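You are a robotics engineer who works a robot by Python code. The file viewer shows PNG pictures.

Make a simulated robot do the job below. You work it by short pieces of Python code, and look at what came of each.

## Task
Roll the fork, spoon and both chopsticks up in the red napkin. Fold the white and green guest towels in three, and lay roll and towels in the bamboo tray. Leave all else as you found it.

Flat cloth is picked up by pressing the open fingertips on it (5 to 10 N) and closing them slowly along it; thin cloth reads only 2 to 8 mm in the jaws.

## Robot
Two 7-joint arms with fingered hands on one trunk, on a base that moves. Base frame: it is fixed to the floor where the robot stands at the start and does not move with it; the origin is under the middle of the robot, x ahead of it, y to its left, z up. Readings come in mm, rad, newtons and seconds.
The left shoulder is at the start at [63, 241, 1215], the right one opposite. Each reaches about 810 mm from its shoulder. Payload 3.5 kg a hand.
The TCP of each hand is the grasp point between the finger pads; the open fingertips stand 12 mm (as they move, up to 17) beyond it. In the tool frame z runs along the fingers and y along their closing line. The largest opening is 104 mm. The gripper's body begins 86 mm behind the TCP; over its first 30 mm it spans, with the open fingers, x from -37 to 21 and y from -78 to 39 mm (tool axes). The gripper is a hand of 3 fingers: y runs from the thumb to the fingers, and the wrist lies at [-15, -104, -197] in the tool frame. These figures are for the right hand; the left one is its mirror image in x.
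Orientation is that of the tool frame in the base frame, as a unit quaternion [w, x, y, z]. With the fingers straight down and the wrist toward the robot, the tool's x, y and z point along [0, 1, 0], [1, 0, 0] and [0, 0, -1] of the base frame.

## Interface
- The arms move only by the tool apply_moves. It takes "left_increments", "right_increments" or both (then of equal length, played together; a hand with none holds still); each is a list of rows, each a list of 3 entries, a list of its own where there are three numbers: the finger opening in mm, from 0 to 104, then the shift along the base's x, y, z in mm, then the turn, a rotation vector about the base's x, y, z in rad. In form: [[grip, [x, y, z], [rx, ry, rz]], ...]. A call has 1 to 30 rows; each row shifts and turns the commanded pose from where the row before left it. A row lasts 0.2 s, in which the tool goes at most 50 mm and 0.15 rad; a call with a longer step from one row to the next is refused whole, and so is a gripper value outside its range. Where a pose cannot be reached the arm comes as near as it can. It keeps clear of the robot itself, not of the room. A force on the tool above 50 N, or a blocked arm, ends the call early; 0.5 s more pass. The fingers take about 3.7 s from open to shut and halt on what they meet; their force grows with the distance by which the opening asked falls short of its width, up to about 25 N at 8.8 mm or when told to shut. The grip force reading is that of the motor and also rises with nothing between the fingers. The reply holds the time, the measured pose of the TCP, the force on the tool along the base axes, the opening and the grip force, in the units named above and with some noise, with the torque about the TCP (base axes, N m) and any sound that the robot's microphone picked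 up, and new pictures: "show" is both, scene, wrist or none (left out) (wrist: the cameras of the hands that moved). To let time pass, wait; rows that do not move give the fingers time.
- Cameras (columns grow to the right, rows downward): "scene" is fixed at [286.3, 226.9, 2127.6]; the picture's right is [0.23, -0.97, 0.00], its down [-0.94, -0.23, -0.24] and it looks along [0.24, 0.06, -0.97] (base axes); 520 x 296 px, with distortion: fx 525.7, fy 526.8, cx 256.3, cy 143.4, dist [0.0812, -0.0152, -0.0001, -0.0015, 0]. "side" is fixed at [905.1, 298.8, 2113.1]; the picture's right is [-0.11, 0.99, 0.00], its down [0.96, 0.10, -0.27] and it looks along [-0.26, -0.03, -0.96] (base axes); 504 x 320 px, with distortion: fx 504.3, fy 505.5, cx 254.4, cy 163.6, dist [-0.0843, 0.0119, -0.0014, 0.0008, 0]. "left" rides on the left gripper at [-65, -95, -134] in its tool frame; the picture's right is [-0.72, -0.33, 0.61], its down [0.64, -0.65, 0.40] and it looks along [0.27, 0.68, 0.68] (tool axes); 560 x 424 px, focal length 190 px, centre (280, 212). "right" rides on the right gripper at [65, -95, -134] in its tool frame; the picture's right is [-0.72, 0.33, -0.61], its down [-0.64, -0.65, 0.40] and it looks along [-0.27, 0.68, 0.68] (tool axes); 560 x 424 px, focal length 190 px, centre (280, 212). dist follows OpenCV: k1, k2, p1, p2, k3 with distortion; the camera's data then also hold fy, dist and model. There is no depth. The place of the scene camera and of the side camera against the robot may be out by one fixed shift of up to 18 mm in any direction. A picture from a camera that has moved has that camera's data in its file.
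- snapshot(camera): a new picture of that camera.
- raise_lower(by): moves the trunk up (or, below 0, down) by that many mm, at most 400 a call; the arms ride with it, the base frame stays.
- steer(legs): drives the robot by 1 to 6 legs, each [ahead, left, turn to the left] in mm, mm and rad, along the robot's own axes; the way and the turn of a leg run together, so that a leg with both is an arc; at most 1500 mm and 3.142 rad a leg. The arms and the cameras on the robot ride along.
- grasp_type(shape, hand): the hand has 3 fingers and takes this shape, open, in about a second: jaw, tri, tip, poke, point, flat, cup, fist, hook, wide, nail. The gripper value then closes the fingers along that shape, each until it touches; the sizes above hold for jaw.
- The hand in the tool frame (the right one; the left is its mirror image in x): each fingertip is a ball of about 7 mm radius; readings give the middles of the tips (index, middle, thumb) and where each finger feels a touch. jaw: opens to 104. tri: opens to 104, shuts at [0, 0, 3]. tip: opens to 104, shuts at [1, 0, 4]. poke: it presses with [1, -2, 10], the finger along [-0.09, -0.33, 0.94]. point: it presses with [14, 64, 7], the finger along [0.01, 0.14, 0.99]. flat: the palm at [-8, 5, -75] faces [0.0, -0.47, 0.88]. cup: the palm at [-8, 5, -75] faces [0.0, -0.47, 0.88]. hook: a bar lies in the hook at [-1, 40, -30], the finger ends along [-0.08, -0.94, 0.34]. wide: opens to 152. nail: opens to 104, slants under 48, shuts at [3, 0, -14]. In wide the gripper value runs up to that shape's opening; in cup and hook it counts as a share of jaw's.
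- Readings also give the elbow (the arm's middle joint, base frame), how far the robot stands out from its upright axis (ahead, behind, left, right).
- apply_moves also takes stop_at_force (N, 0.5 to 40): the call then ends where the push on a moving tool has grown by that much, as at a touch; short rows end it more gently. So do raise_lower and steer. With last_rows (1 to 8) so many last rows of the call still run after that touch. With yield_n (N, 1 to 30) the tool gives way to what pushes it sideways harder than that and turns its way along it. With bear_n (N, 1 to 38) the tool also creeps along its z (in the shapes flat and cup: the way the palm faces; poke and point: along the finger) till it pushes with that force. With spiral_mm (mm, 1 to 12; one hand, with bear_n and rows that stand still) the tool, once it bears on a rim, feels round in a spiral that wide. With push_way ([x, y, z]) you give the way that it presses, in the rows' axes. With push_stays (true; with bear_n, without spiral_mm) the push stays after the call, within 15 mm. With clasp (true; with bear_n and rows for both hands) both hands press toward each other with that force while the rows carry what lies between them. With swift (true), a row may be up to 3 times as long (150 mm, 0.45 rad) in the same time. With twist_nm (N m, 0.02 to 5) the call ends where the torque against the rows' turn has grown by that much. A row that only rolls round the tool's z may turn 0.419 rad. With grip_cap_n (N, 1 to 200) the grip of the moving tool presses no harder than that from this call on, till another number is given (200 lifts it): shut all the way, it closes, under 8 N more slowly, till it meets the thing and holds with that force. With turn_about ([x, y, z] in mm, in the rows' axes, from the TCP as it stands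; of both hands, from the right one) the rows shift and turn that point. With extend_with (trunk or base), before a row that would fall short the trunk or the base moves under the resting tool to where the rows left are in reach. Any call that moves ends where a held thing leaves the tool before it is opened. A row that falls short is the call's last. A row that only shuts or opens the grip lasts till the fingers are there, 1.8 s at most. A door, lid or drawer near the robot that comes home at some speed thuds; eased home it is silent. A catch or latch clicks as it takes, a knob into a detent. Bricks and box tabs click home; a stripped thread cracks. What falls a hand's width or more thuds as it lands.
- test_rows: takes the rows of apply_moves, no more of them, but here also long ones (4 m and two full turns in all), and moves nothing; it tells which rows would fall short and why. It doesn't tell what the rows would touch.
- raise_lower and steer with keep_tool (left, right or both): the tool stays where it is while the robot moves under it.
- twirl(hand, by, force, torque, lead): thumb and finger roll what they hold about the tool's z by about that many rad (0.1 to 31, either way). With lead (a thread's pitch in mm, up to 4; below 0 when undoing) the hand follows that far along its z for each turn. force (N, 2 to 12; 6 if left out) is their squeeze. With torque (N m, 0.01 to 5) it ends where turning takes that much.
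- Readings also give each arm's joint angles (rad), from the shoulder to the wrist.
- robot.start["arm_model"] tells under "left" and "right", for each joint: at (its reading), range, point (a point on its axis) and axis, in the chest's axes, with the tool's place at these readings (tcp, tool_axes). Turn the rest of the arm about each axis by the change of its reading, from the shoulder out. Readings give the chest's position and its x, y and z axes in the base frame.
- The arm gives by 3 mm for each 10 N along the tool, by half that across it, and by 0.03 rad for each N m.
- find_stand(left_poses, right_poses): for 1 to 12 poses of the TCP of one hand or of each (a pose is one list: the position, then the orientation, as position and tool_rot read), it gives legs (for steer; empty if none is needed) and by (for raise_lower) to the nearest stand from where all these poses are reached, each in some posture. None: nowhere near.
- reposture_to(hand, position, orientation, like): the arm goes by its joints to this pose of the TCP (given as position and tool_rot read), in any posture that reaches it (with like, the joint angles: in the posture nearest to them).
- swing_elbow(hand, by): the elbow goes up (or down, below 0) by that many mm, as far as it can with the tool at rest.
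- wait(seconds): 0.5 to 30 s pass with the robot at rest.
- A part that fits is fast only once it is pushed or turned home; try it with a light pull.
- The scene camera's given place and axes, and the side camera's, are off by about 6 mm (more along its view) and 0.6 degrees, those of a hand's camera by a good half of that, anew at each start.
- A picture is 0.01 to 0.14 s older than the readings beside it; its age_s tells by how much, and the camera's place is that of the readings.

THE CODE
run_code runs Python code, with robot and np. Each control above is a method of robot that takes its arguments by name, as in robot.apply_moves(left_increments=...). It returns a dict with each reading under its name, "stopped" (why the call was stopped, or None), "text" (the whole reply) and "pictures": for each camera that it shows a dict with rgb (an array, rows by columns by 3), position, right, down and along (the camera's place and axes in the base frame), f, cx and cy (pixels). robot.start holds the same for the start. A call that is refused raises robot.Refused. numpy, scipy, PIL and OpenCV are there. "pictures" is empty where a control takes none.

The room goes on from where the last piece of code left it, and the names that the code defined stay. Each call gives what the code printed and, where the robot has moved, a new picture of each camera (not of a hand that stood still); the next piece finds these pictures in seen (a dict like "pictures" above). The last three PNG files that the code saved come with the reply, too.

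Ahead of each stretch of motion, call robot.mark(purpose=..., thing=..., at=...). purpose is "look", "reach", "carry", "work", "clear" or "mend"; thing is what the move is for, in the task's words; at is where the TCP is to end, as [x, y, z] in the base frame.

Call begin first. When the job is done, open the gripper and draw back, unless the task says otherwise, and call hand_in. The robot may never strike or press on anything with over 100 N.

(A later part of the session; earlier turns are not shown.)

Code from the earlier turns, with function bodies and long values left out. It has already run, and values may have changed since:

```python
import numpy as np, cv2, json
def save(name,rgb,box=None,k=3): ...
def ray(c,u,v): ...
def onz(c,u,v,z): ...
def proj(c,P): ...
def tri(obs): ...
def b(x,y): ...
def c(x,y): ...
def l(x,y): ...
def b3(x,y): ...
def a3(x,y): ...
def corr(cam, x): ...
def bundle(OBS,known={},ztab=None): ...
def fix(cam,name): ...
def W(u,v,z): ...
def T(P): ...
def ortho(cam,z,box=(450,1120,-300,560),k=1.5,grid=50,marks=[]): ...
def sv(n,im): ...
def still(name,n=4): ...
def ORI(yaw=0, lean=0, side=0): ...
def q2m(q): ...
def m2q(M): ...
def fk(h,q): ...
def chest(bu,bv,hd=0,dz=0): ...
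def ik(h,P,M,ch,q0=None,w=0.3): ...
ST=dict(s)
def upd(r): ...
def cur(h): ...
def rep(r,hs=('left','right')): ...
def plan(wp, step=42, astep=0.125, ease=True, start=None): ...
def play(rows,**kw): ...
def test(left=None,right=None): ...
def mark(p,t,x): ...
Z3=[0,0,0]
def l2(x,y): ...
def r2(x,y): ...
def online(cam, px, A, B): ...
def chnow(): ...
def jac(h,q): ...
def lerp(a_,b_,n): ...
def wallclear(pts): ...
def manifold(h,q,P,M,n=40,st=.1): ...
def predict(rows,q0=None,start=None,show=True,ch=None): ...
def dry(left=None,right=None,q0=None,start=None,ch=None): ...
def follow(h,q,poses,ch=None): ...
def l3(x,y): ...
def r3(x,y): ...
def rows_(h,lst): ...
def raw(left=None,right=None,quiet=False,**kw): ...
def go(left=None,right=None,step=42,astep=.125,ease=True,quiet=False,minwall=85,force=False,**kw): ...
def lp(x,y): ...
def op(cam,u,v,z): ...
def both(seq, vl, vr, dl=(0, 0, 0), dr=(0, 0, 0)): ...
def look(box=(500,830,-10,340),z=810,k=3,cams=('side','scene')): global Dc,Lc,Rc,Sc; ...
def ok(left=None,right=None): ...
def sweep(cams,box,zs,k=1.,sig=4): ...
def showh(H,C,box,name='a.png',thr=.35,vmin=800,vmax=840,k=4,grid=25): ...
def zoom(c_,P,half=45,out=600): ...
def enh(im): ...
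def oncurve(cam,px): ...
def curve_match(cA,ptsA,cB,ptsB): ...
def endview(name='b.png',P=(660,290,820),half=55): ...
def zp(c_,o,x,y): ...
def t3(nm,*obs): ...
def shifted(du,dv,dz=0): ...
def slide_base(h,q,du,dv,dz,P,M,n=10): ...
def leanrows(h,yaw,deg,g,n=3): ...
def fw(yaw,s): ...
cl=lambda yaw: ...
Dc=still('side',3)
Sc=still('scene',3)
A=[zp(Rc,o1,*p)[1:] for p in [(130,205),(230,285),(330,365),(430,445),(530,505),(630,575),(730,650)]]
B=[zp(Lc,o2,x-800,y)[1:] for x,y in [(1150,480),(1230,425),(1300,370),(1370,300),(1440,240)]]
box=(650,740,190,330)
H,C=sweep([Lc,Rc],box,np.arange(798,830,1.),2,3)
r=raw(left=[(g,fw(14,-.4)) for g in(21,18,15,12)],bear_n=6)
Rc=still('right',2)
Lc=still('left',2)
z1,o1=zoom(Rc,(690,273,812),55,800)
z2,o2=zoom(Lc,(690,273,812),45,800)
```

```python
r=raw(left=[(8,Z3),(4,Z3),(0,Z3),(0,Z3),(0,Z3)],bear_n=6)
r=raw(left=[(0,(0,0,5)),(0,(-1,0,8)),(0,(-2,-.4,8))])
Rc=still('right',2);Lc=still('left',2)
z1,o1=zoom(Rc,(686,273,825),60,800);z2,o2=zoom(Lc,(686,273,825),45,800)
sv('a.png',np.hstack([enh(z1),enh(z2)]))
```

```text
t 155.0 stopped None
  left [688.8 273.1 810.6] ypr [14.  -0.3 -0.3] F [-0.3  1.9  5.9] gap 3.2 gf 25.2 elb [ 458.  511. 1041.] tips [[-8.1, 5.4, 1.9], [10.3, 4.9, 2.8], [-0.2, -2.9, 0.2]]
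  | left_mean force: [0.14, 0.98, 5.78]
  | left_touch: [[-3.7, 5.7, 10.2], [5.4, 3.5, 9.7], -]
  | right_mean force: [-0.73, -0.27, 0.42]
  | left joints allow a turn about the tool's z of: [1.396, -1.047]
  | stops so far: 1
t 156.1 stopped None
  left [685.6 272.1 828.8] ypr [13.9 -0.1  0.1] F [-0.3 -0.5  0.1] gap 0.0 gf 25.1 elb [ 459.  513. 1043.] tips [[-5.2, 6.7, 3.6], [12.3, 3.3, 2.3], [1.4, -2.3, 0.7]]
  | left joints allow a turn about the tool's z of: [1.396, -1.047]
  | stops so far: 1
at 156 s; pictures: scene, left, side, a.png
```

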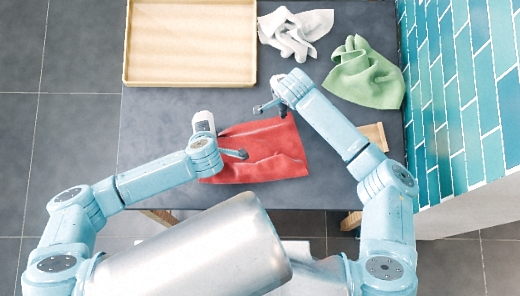

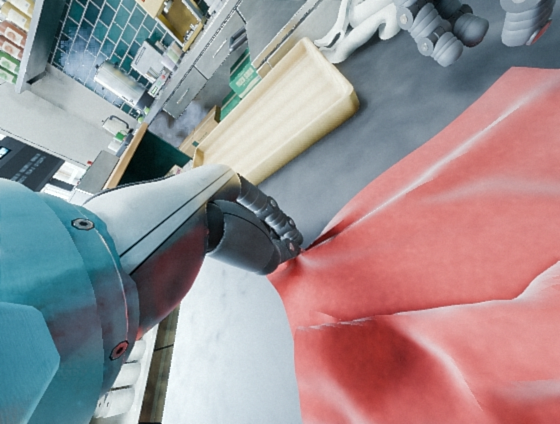

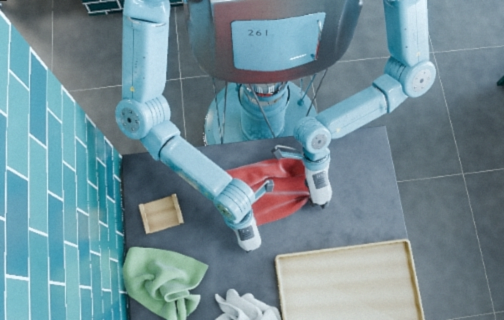

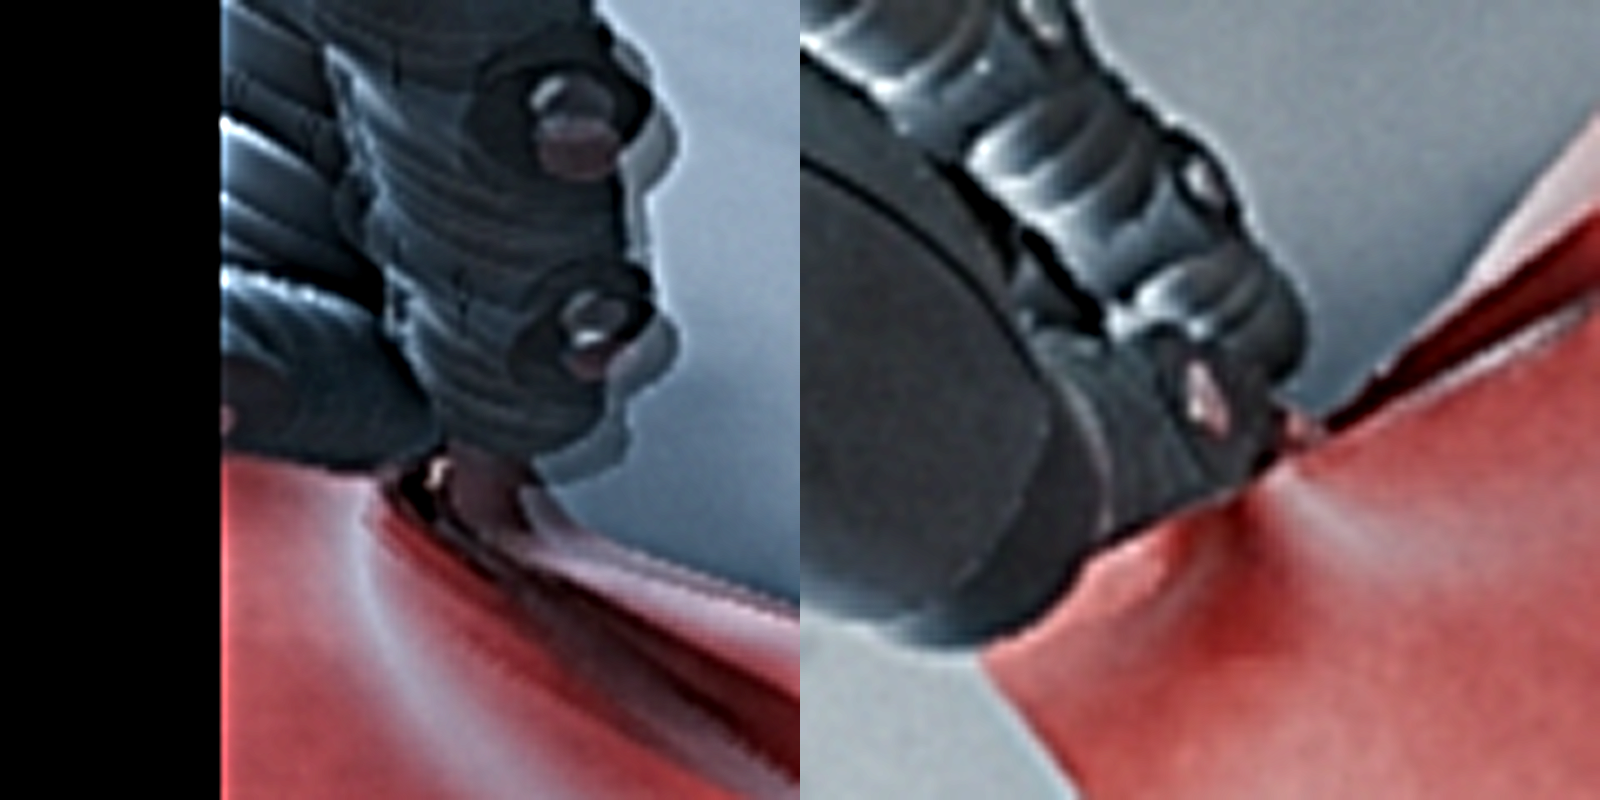

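```python
mark('work','red napkin',(660,270,860))
r=go(left=[((676,271,846),(14,-2,-3),0),((660,270,860),(14,-5,-8),0)],step=10,astep=.08)
look((600,790,20,330),808,3,('side','scene'))
box=(640,760,30,280)
H,C=sweep([Lc,Rc],box,np.arange(798,850,1.),1.5,4);showh(H,C,box,'b.png',.4,800,840,5,25)
save('c.png',np.hstack([Lc['rgb'][0:340,250:560],Rc['rgb'][60:400,0:310]]),None,3)
```

```text
pred left wall 501 err 0.3 minelbz 1040 minwrz 1030 lim j5 0.49 elb [ 434.  544. 1040.] q [ 0.49  0.44 -1.23  1.95 -0.18 -1.49  1.54]
t 158.2 stopped None
  left [659.9 270.  860.1] ypr [14.3 -5.2 -8. ] F [0.6 0.2 0.1] gap 0.0 gf 24.5 elb [ 433.  543. 1039.] tips [[-7.9, 5.0, 3.5], [12.2, 3.8, 3.0], [0.1, -0.7, -0.3]]
  | left joints allow a turn about the tool's z of: [1.745, -1.047]
  | stops so far: 1
at 158 s; pictures: scene, left, side, a.png, b.png, c.png
```

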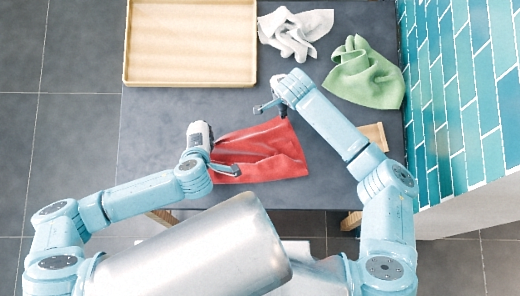

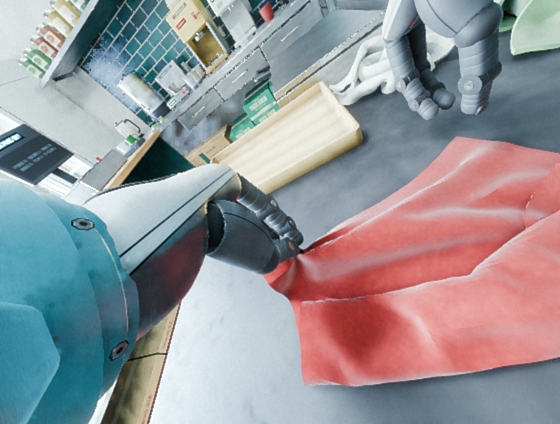

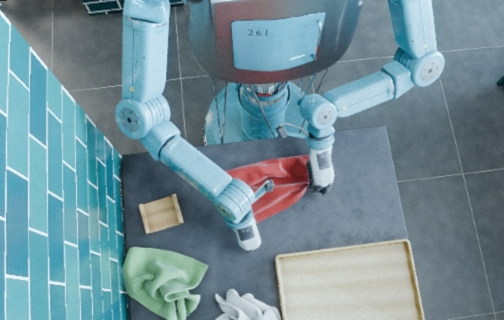

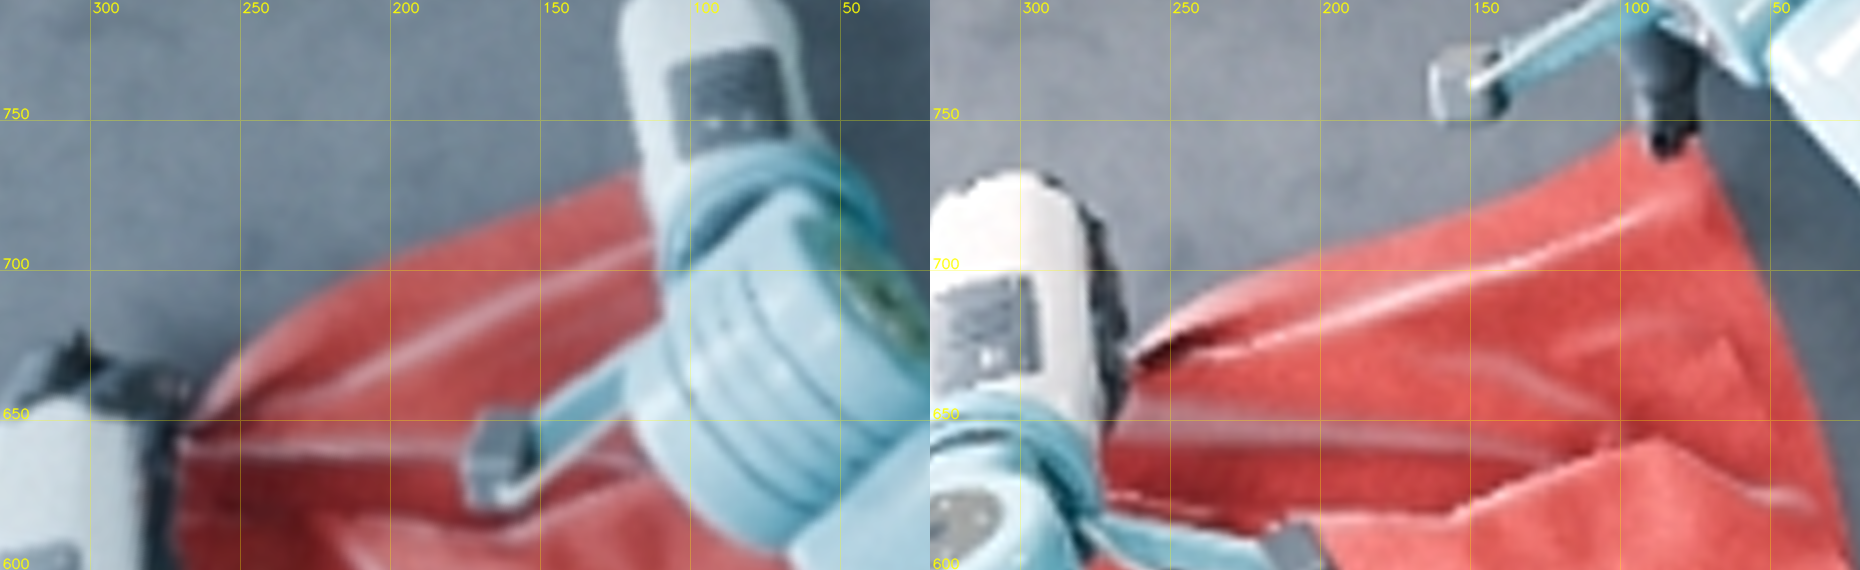

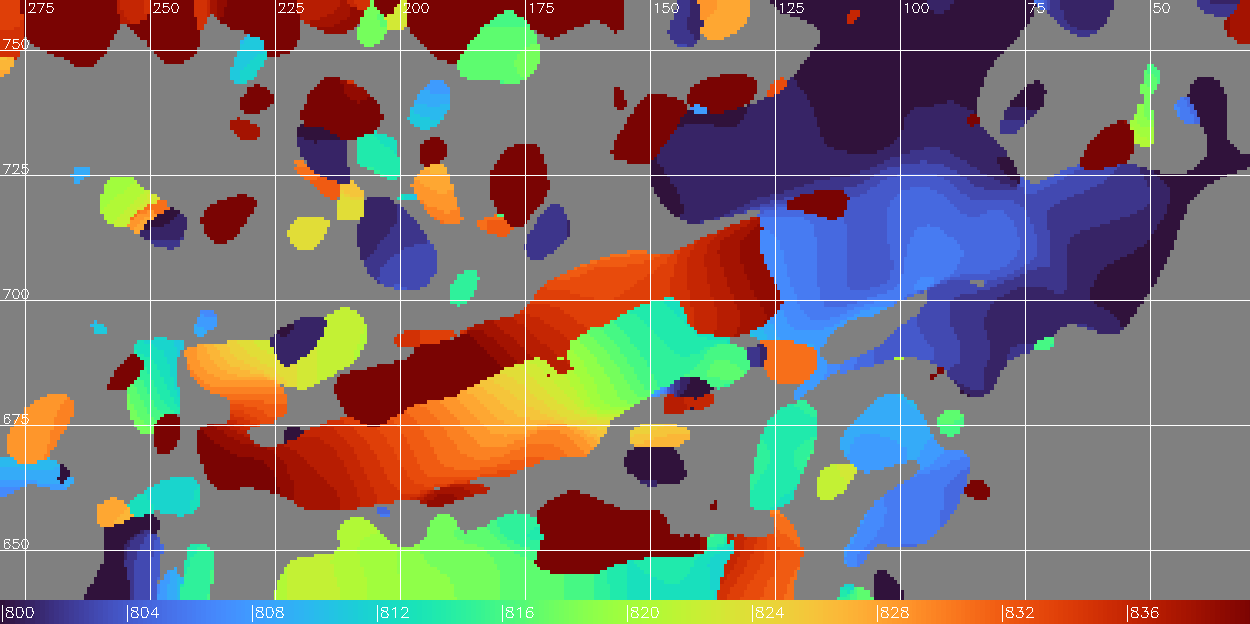

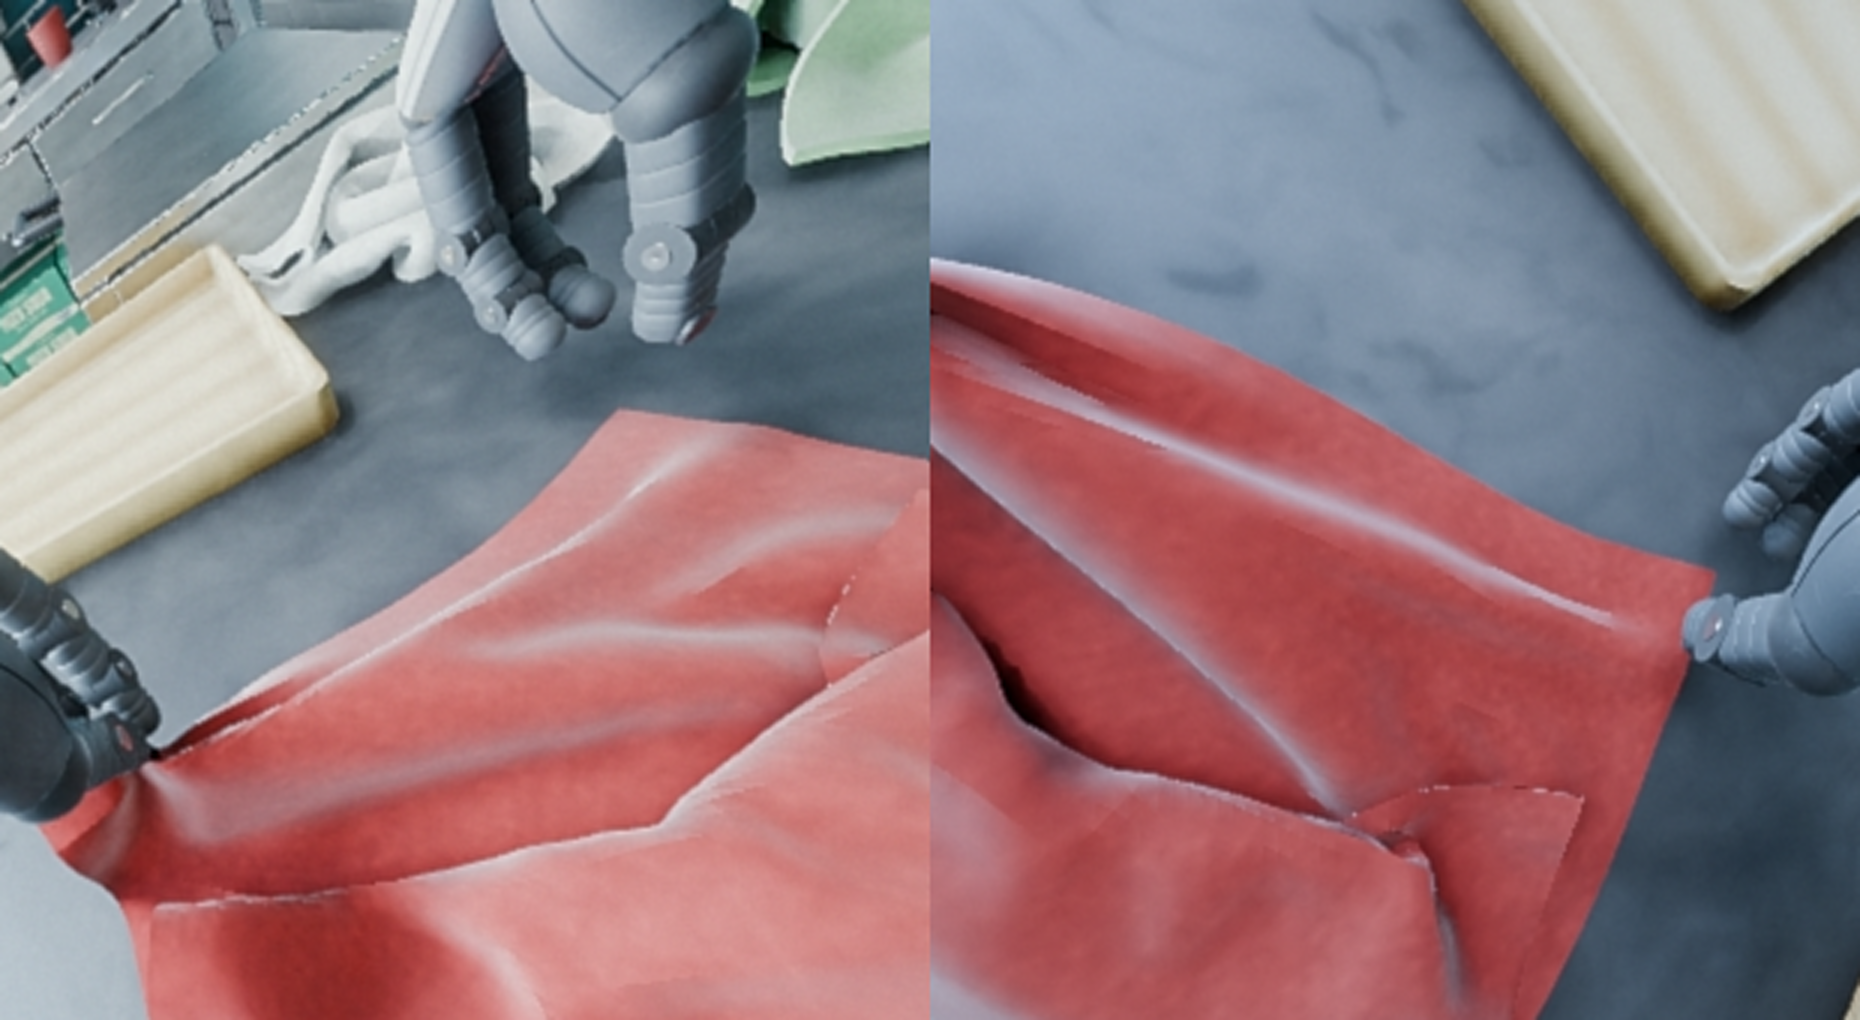

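```python
def redmask(c_):
    im=c_['rgb'].astype(np.float32);return (im[...,0]-im[...,1:].mean(2))/(im.mean(2)+20)
def edge_along(c_,z,vs,ufar=790,unear=640,thr=.08):
    im=ortho(c_,z,(unear,ufar,min(vs)-2,max(vs)+2),2,0).astype(np.float32);m=(im[...,0]-im[...,1:].mean(2))/(im.mean(2)+20)
    out=[]
    for v in vs:
        col=m[:,int((max(vs)+2-v)*2)];i=np.argmax(col>thr);out.append(ufar-i/2 if col[i]>thr else np.nan)
    return np.array(out)
vs=np.arange(80,251,10)
zs=np.arange(799,845,1.)
E={n:np.array([edge_along(c_,z,vs,thr=t_) for z in zs]) for n,c_,t_ in(('L',Lc,.06),('R',Rc,.12),('D',Dc,.2),('S',Sc,.2))}
for j,v in enumerate(vs):
    o=[]
    for a,b in(('L','R'),('L','D'),('R','D'),('S','D')):
        d=np.abs(E[a][:,j]-E[b][:,j])
        if np.isfinite(d).any(): i=np.nanargmin(d);o.append('%s%s %.0f/%.0f'%(a,b,E[a][i,j],zs[i]))
    print(v,o)
```

```text
80 ['LR 756/801']
90 ['LR 752/800']
100 ['LR 745/801']
110 ['LR 739/801']
120 ['LR 732/803', 'LD 730/807', 'RD 732/814', 'SD 732/817']
130 ['LR 728/802', 'LD 728/802', 'RD 728/803', 'SD 728/809']
140 ['LR 724/801', 'LD 724/802', 'RD 724/803', 'SD 724/808']
150 ['LR 720/802', 'LD 720/802', 'RD 720/803', 'SD 721/807']
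160 ['LR 717/803', 'LD 717/803', 'RD 717/802', 'SD 718/807']
170 ['LR 714/804', 'LD 714/804', 'RD 714/804', 'SD 714/807']
180 ['LR 712/803', 'LD 711/804', 'RD 710/804', 'SD 712/808']
190 ['LR 708/806', 'LD 707/807', 'RD 708/805', 'SD 708/811']
200 ['LR 704/809', 'LD 704/809', 'RD 704/810', 'SD 704/814']
210 ['LR 701/810', 'LD 700/812', 'RD 700/813', 'SD 700/817']
220 ['LR 696/810', 'LD 695/812', 'RD 695/818', 'SD 696/820']
230 ['LR 692/814', 'LD 689/818', 'RD 690/824', 'SD 689/823']
240 ['LR 684/824', 'LD 682/827', 'RD 682/830', 'SD 681/823']
250 ['LR 679/828', 'LD 679/828', 'RD 668/840', 'SD 668/840']
at 158 s; pictures: none, as the robot has not moved
```

```python
mark('work','red napkin',(632,269,874))
r=go(left=[((646,269.5,869),(13,-5,-9),0),((632,269,874),(12,-5,-10),0)],
     right=[((742,130,855),(14,28,5),44),((722,170,845),(18,36,10),44)],step=18,astep=.1)
look((600,790,20,330),808,3,('side','scene'))
save('b.png',np.hstack([Lc['rgb'][0:340,250:560],Rc['rgb'][60:400,0:310]]),None,3)
def edgez(vs,zs=np.arange(799,860,1.)):
    E={n:np.array([edge_along(c_,z,vs,unear=600,thr=t_) for z in zs]) for n,c_,t_ in(('L',Lc,.06),('R',Rc,.12),('D',Dc,.2),('S',Sc,.2))}
    for j,v in enumerate(vs):
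        o=[]
        for a,b in(('L','R'),('L','D'),('R','D'),('S','D')):
            d=np.abs(E[a][:,j]-E[b][:,j])
            if np.isfinite(d).any(): i=np.nanargmin(d);o.append('%s%s %.0f/%.0f'%(a,b,E[a][i,j],zs[i]))
        print(v,o)
edgez(np.arange(80,251,10))
```

```text
pred left wall 521 err 0.1 minelbz 1039 minwrz 1046 lim j3 0.43 elb [ 420.  559. 1040.] q [ 0.44  0.49 -1.24  2.08 -0.21 -1.51  1.54]
  pred right wall 136 err 0.1 minelbz 1081 minwrz 1062 lim j1 0.44 elb [ 537.  -28. 1098.] q [ 0.87  0.04 -0.91  0.97  0.74 -1.45  0.46]
t 159.8 stopped None
  left [631.7 269.  873.7] ypr [ 12.   -4.8 -10. ] F [0.3 0.3 0.2] gap 0.0 gf 24.6 elb [ 422.  559. 1040.] tips [[-7.9, 5.5, 3.3], [12.2, 3.8, 3.0], [0.1, -0.7, -0.3]]
  right [722.  170.2 844.8] ypr [18.1 36.3  9.6] F [-0.9 -0.5  1.2] gap 42.0 gf 0.0 elb [ 538.  -25. 1098.] tips [[5.7, 28.7, 3.5], [-11.1, 29.1, 4.1], [-0.8, -29.7, 2.4]]
  | left joints allow a turn about the tool's z of: [1.92, -0.873]
  | right joints allow a turn about the tool's z of: [0.873, -0.698]
  | stops so far: 1
80 ['LR 720/803', 'LD 722/802', 'RD 722/800', 'SD 722/799']
90 ['LR 724/808', 'LD 736/801', 'RD 726/810', 'SD 735/799']
100 ['LR 716/820', 'LD 744/803', 'RD 724/826', 'SD 745/804']
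110 ['LR 712/830', 'LD 662/859', 'RD 697/799', 'SD 725/859']
120 ['LR 710/838', 'LD 675/859', 'RD 686/799', 'SD 717/859']
130 ['LR 700/840', 'LD 688/859', 'RD 682/800', 'SD 708/859']
140 ['LR 692/839', 'LD 682/859', 'RD 678/799', 'SD 701/859']
150 ['LR 708/802', 'LD 674/856', 'RD 681/821', 'SD 694/859']
160 ['LR 702/802', 'LD 675/844', 'RD 688/856', 'SD 688/859']
170 ['LR 698/803', 'LD 682/824', 'RD 708/857', 'SD 688/844']
180 ['LR 692/805', 'LD 689/810', 'RD 700/839', 'SD 691/818']
190 ['LR 688/806', 'LD 688/807', 'RD 686/800', 'SD 688/812']
200 ['LR 684/809', 'LD 683/810', 'RD 682/799', 'SD 684/815']
210 ['LR 679/813', 'LD 678/814', 'RD 676/800', 'SD 679/820']
220 ['LR 674/817', 'LD 673/818', 'RD 670/800', 'SD 674/826']
230 ['LR 668/825', 'LD 666/827', 'RD 664/809', 'SD 666/835']
240 ['LR 665/827', 'LD 665/827', 'RD 654/799', 'SD 660/834']
250 ['LR 664/827', 'LD 664/827', 'RD 648/811', 'SD 648/836']
at 160 s; pictures: scene, right, left, side, a.png, c.png, b.png
```

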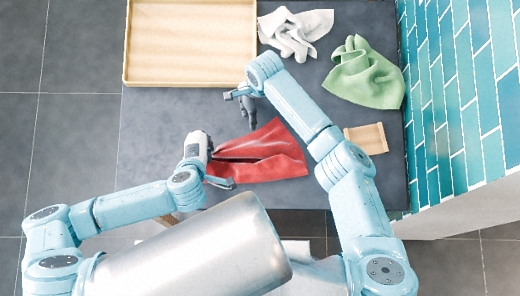

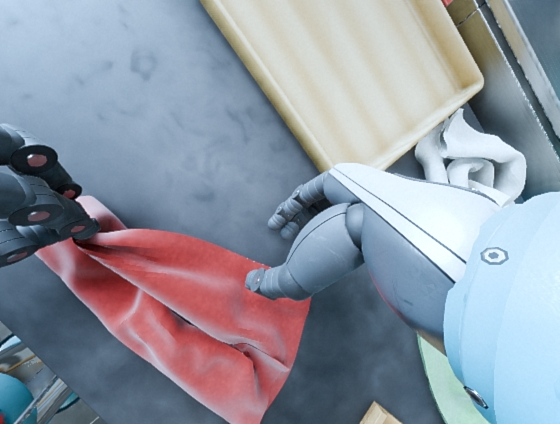

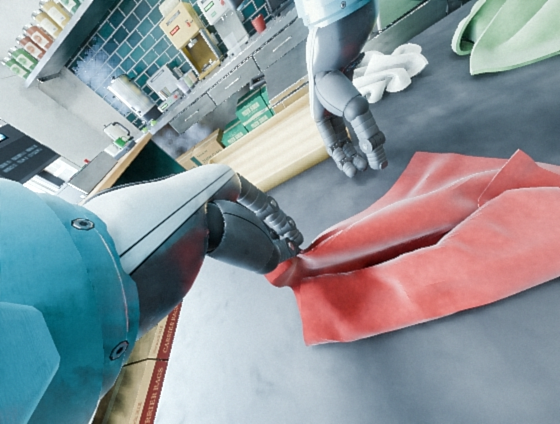

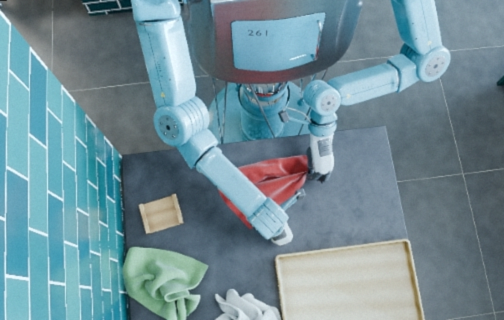

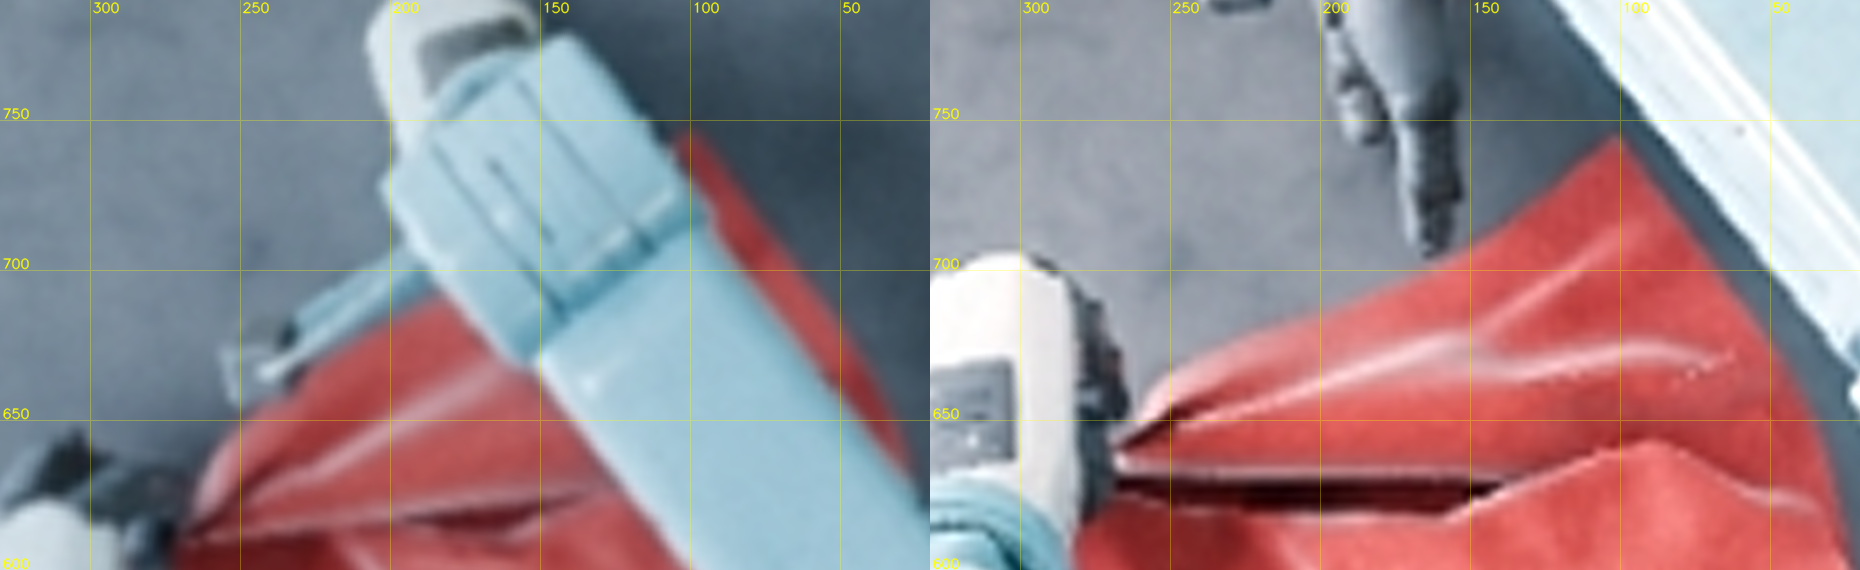

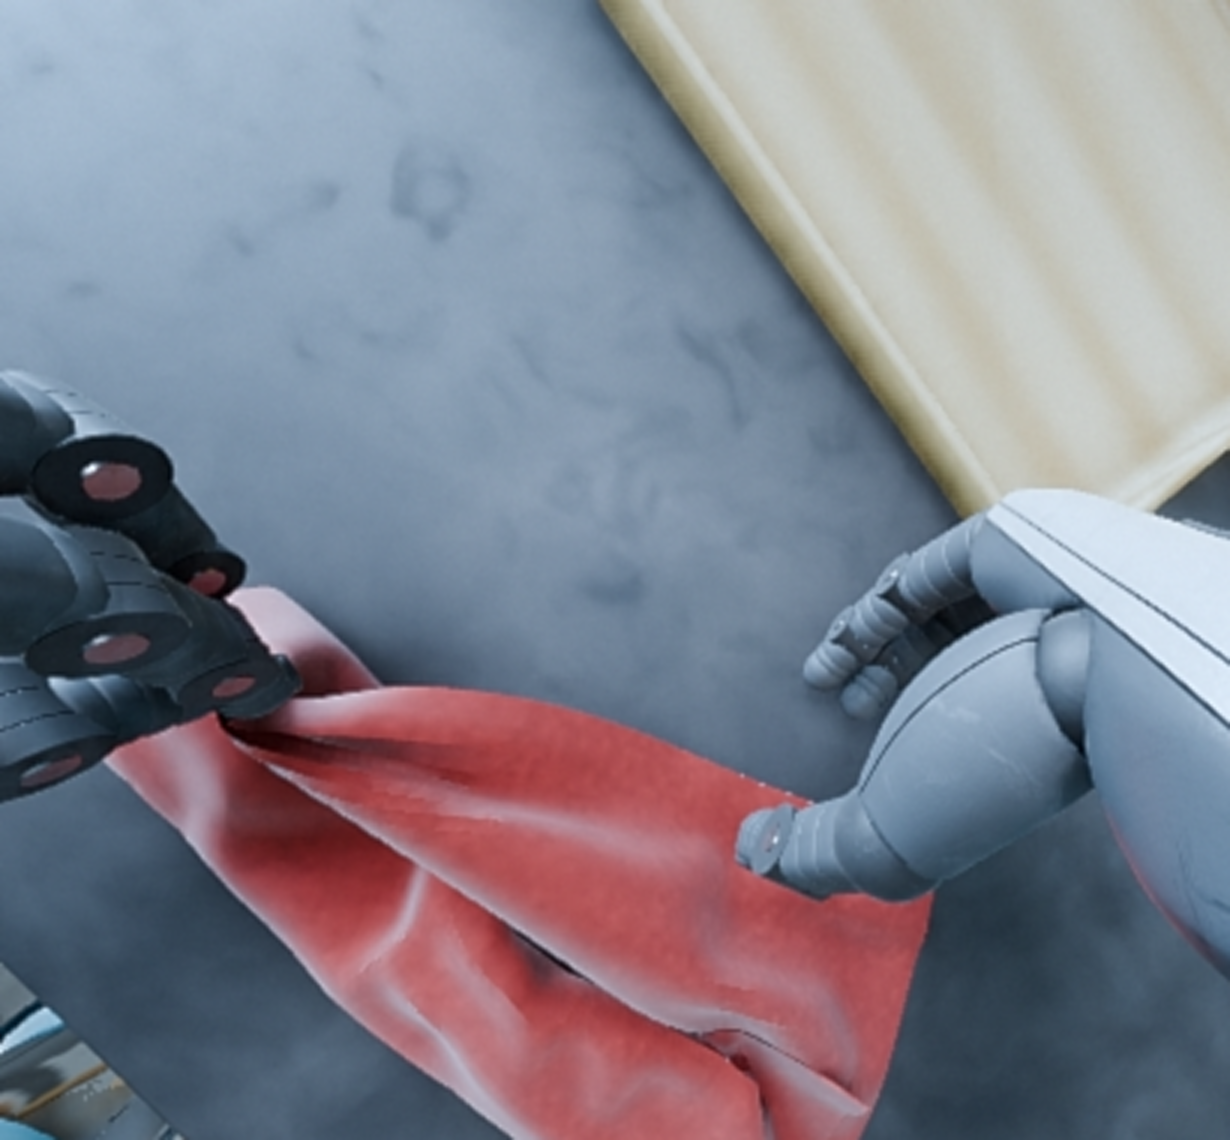

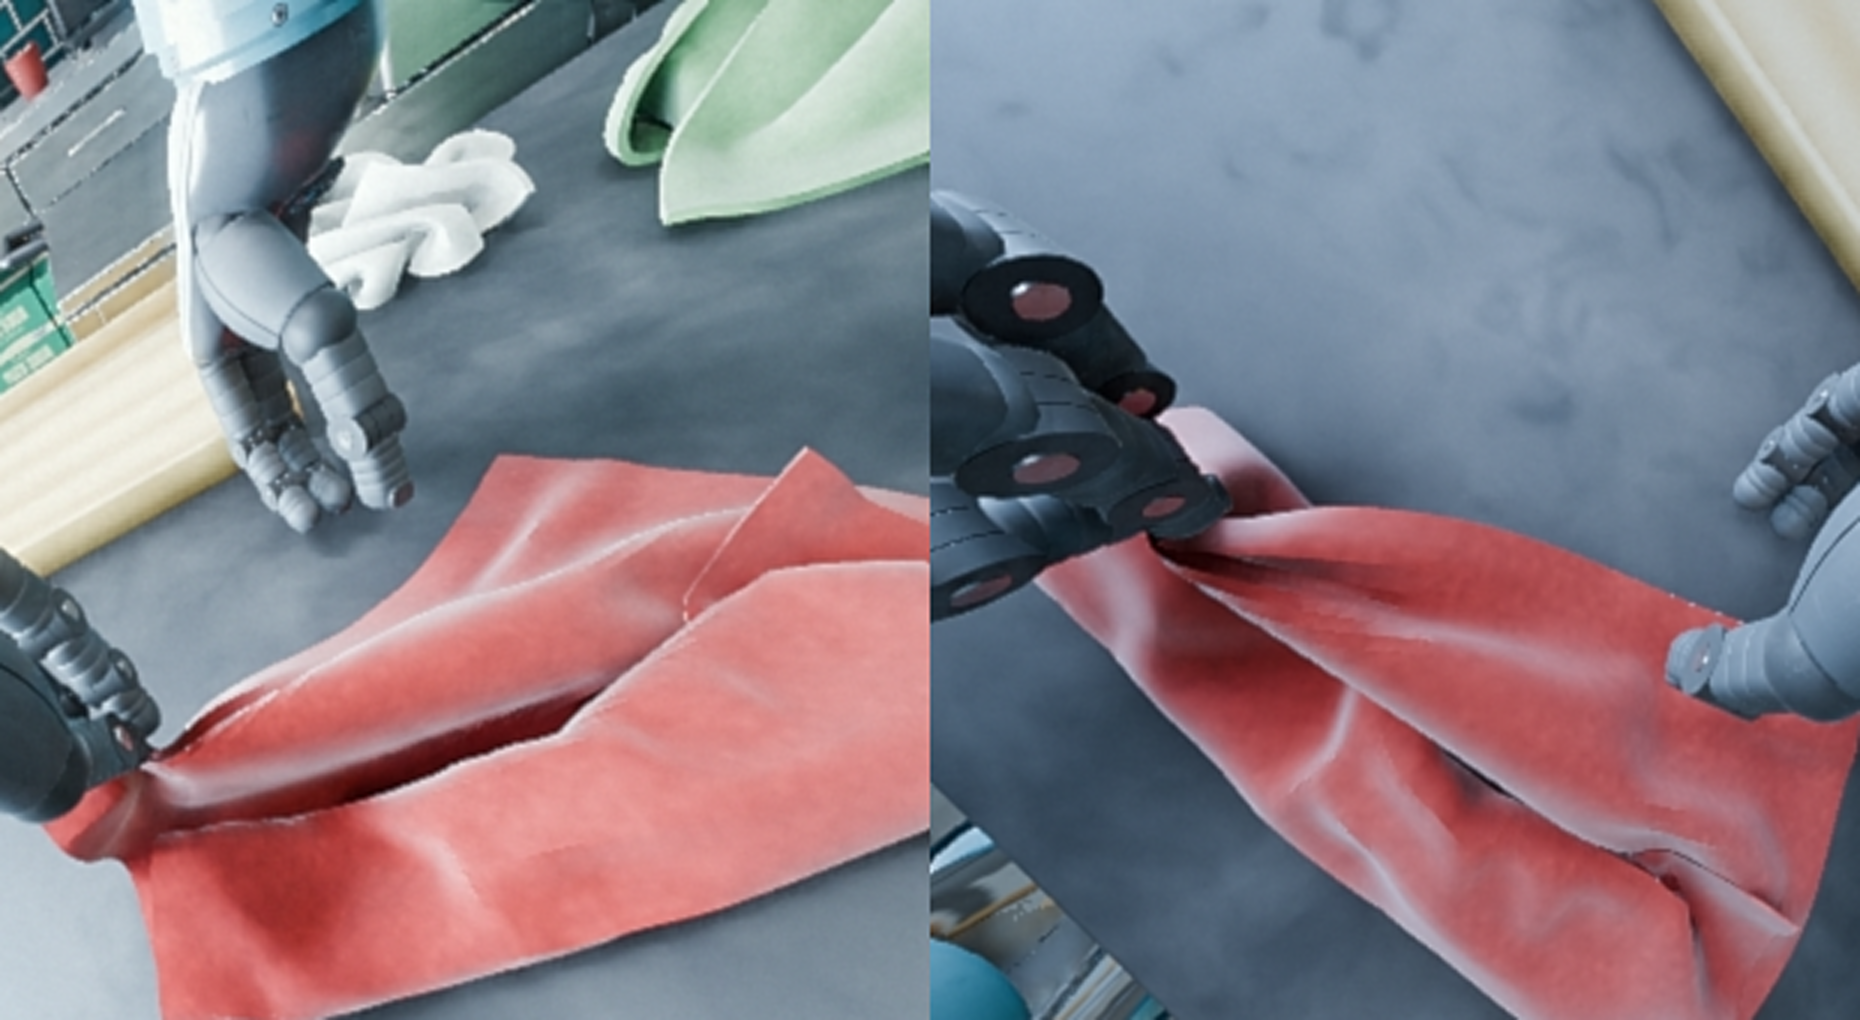

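```python
mark('mend','red napkin',(694,272,818))
r=go(left=[((660,270,861),(13,-3,-6),0),((682,272,840),(14,0,-2),0),((694,272,818),(14,2,0),0)],
     right=[((722,135,850),(12,22,6),16),((718,98,842),(8,10,2),16),((718,86,832),(5,5,0),16)],step=16,astep=.11)
look((540,790,0,350),804,2.6,('side','scene'))
save('b.png',np.hstack([Lc['rgb'][0:420,250:560],Rc['rgb'][0:420,0:310]]),None,2.6)
import os;os.remove('c.png')
```

```text
pred left wall 501 err 0.3 minelbz 1041 minwrz 1019 lim j3 0.46 elb [ 464.  509. 1044.] q [ 0.59  0.31 -1.2   1.65 -0.01 -1.46  1.42]
  pred right wall 102 err 0.1 minelbz 1047 minwrz 1038 lim j1 0.49 elb [ 446. -145. 1047.] q [ 0.51  0.43 -0.94  1.7   0.19 -1.24  0.87]
t 161.8 stopped None
  left [693.7 272.3 818. ] ypr [13.8  2.  -0.5] F [-0.1  0.5  1.4] gap 0.0 gf 24.7 elb [ 463.  510. 1045.] tips [[-7.3, 2.6, 3.4], [12.2, 3.8, 3.0], [1.3, 0.4, 0.4]]
  right [718.1  85.4 832.1] ypr [4.8 5.  0.2] F [-0.8 -0.1 -0.3] gap 16.1 gf 0.1 elb [ 446. -146. 1049.] tips [[6.8, 15.1, 4.4], [-10.5, 14.5, 3.0], [0.1, -16.5, 3.0]]
  | left joints allow a turn about the tool's z of: [1.396, -1.396]
  | right joints allow a turn about the tool's z of: [2.094, -2.269]
  | stops so far: 1
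at 163 s; pictures: scene, right, left, side, a.png, b.png
```

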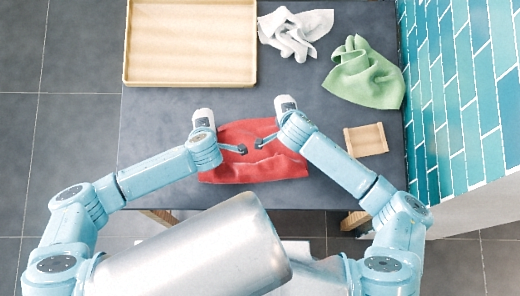

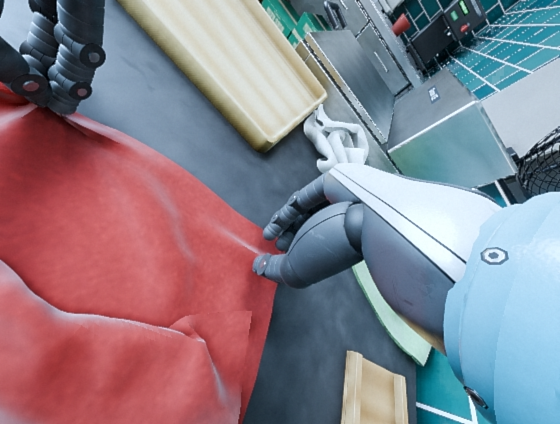

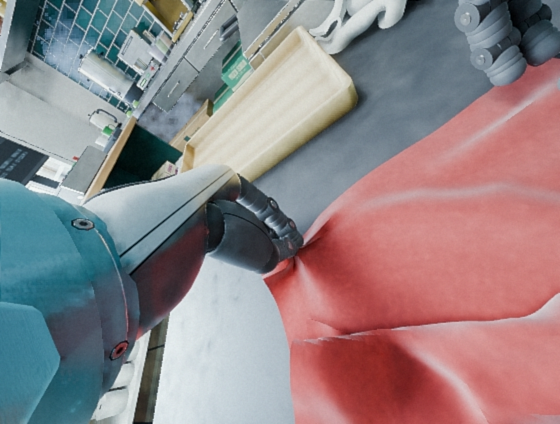

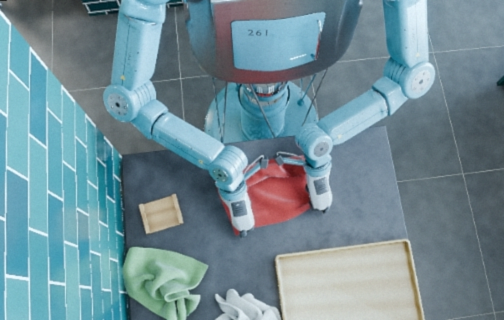

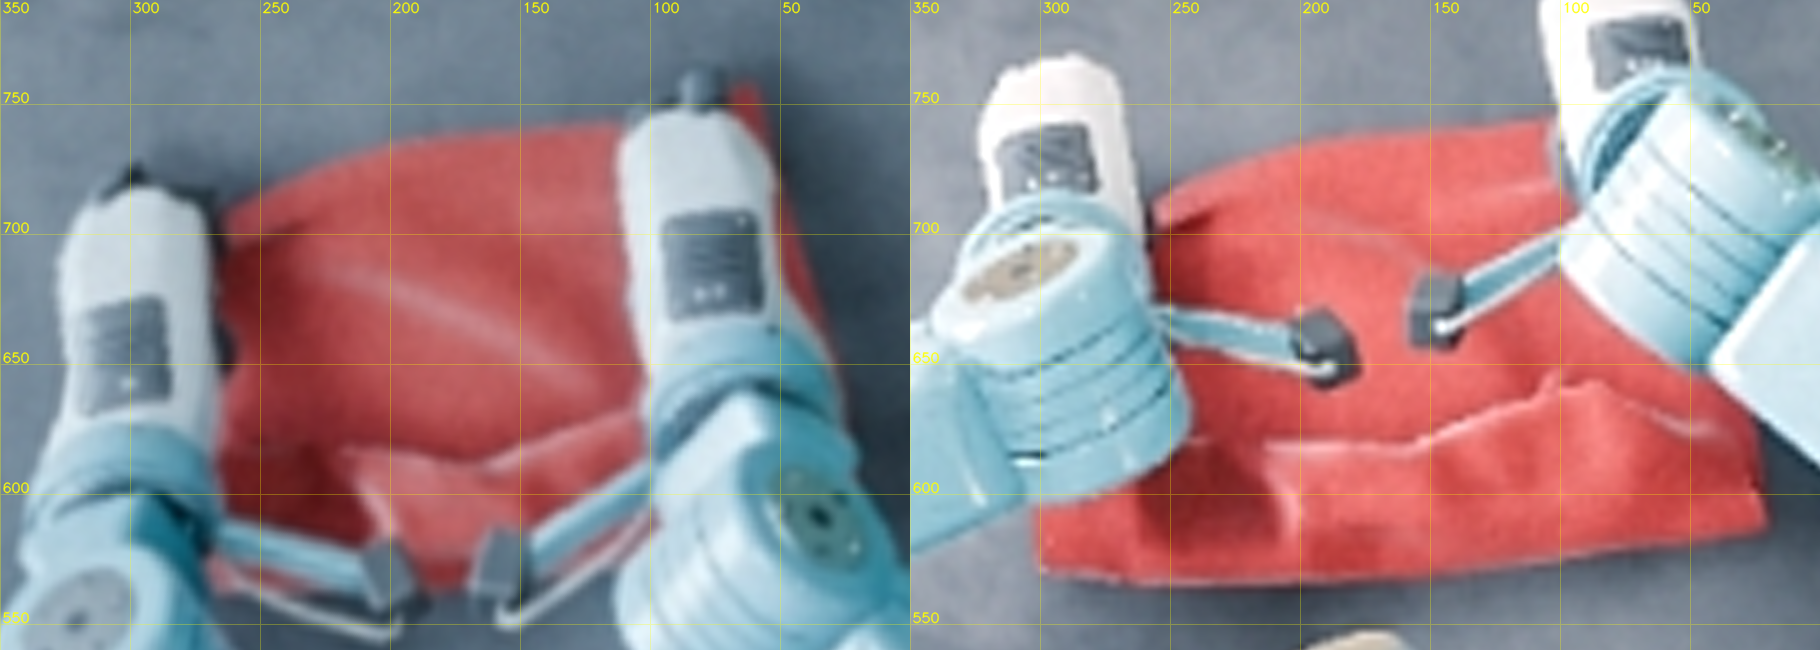

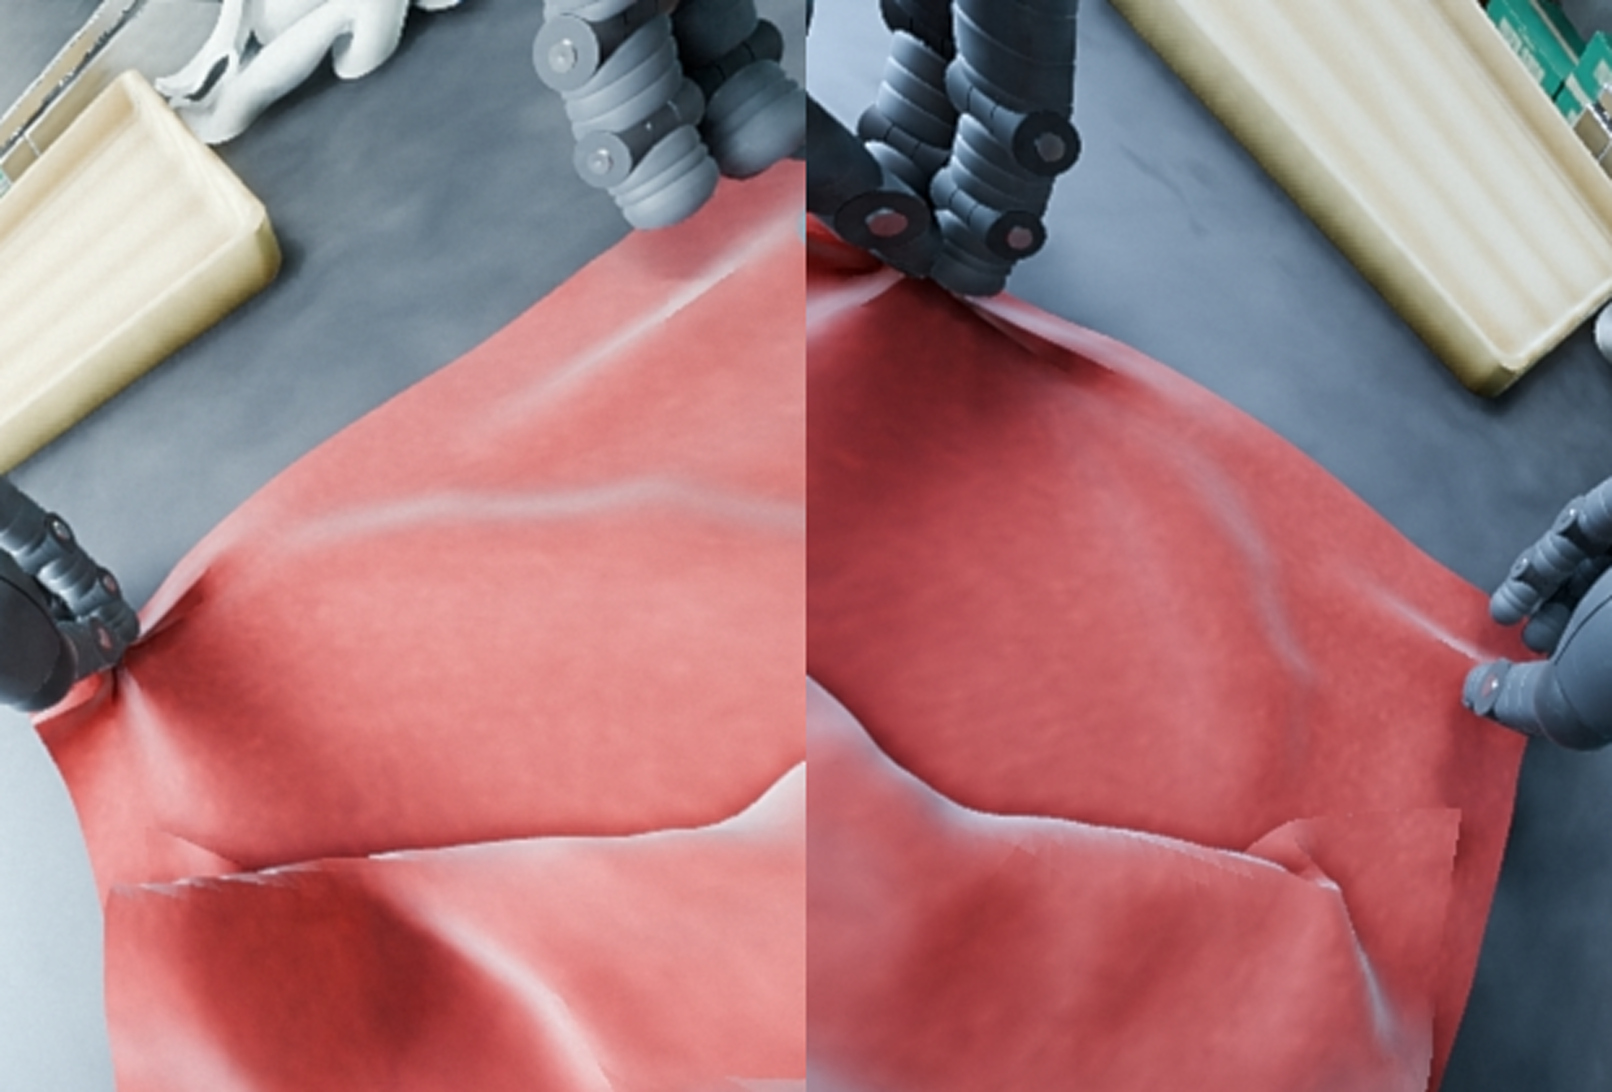

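```python
mark('clear','red napkin',(690,271,845))
r=raw(left=[(18,(0,0,0)),(18,(0,0,1))],quiet=True)
mark('reach','red napkin',(575,262,846))
r=go(left=[((693,271.5,842),(12,0,0),22),((630,266,862),(6,-8,0),36),((572,262,848),(2,-20,0),36)],
     right=[((712,85,846),(5,3,0),22),((645,80,862),(7,-8,0),36),((586,76,848),(8,-20,0),36)],step=26,astep=.11)
look((520,790,0,350),812,2.6,('side','scene'))
box=(540,680,40,300)
H,C=sweep([Lc,Rc],box,np.arange(798,840,1.),1.5,4);showh(H,C,box,'b.png',.4,800,830,5,25)
save('c.png',np.hstack([Lc['rgb'][60:400,250:560],Rc['rgb'][60:400,0:310]]),None,3)
```

```text
pred left wall 502 err 0.0 minelbz 1028 minwrz 998 lim j5 0.40 elb [ 398.  550. 1028.] q [ 0.39  0.46 -1.58  2.02 -0.67 -1.6   1.6 ]
  pred right wall 97 err 0.1 minelbz 1043 minwrz 998 lim j3 0.36 elb [ 330. -220. 1054.] q [ 0.12  0.73 -1.2   2.14 -0.69 -1.13  1.4 ]
t 166.6 stopped None
  left [571.9 261.5 848.2] ypr [  2.1 -19.9  -0.3] F [-0.1 -0.9 -0.6] gap 33.4 gf 0.0 elb [ 396.  550. 1027.] tips [[-6.4, 25.1, 3.9], [10.9, 24.6, 4.0], [-0.3, -25.8, 3.6]]
  right [585.7  76.4 847.8] ypr [  8.1 -20.   -0. ] F [ 0.5 -0.5 -0.4] gap 33.4 gf 0.0 elb [ 305. -211. 1046.] tips [[6.6, 24.9, 4.3], [-10.8, 24.5, 4.0], [-0.3, -25.7, 2.1]]
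  | left joints allow a turn about the tool's z of: [2.269, 0.0]
  | right joints allow a turn about the tool's z of: [1.396, -1.92]
  | stops so far: 1
at 167 s; pictures: scene, right, left, side, a.png, b.png, c.png
```

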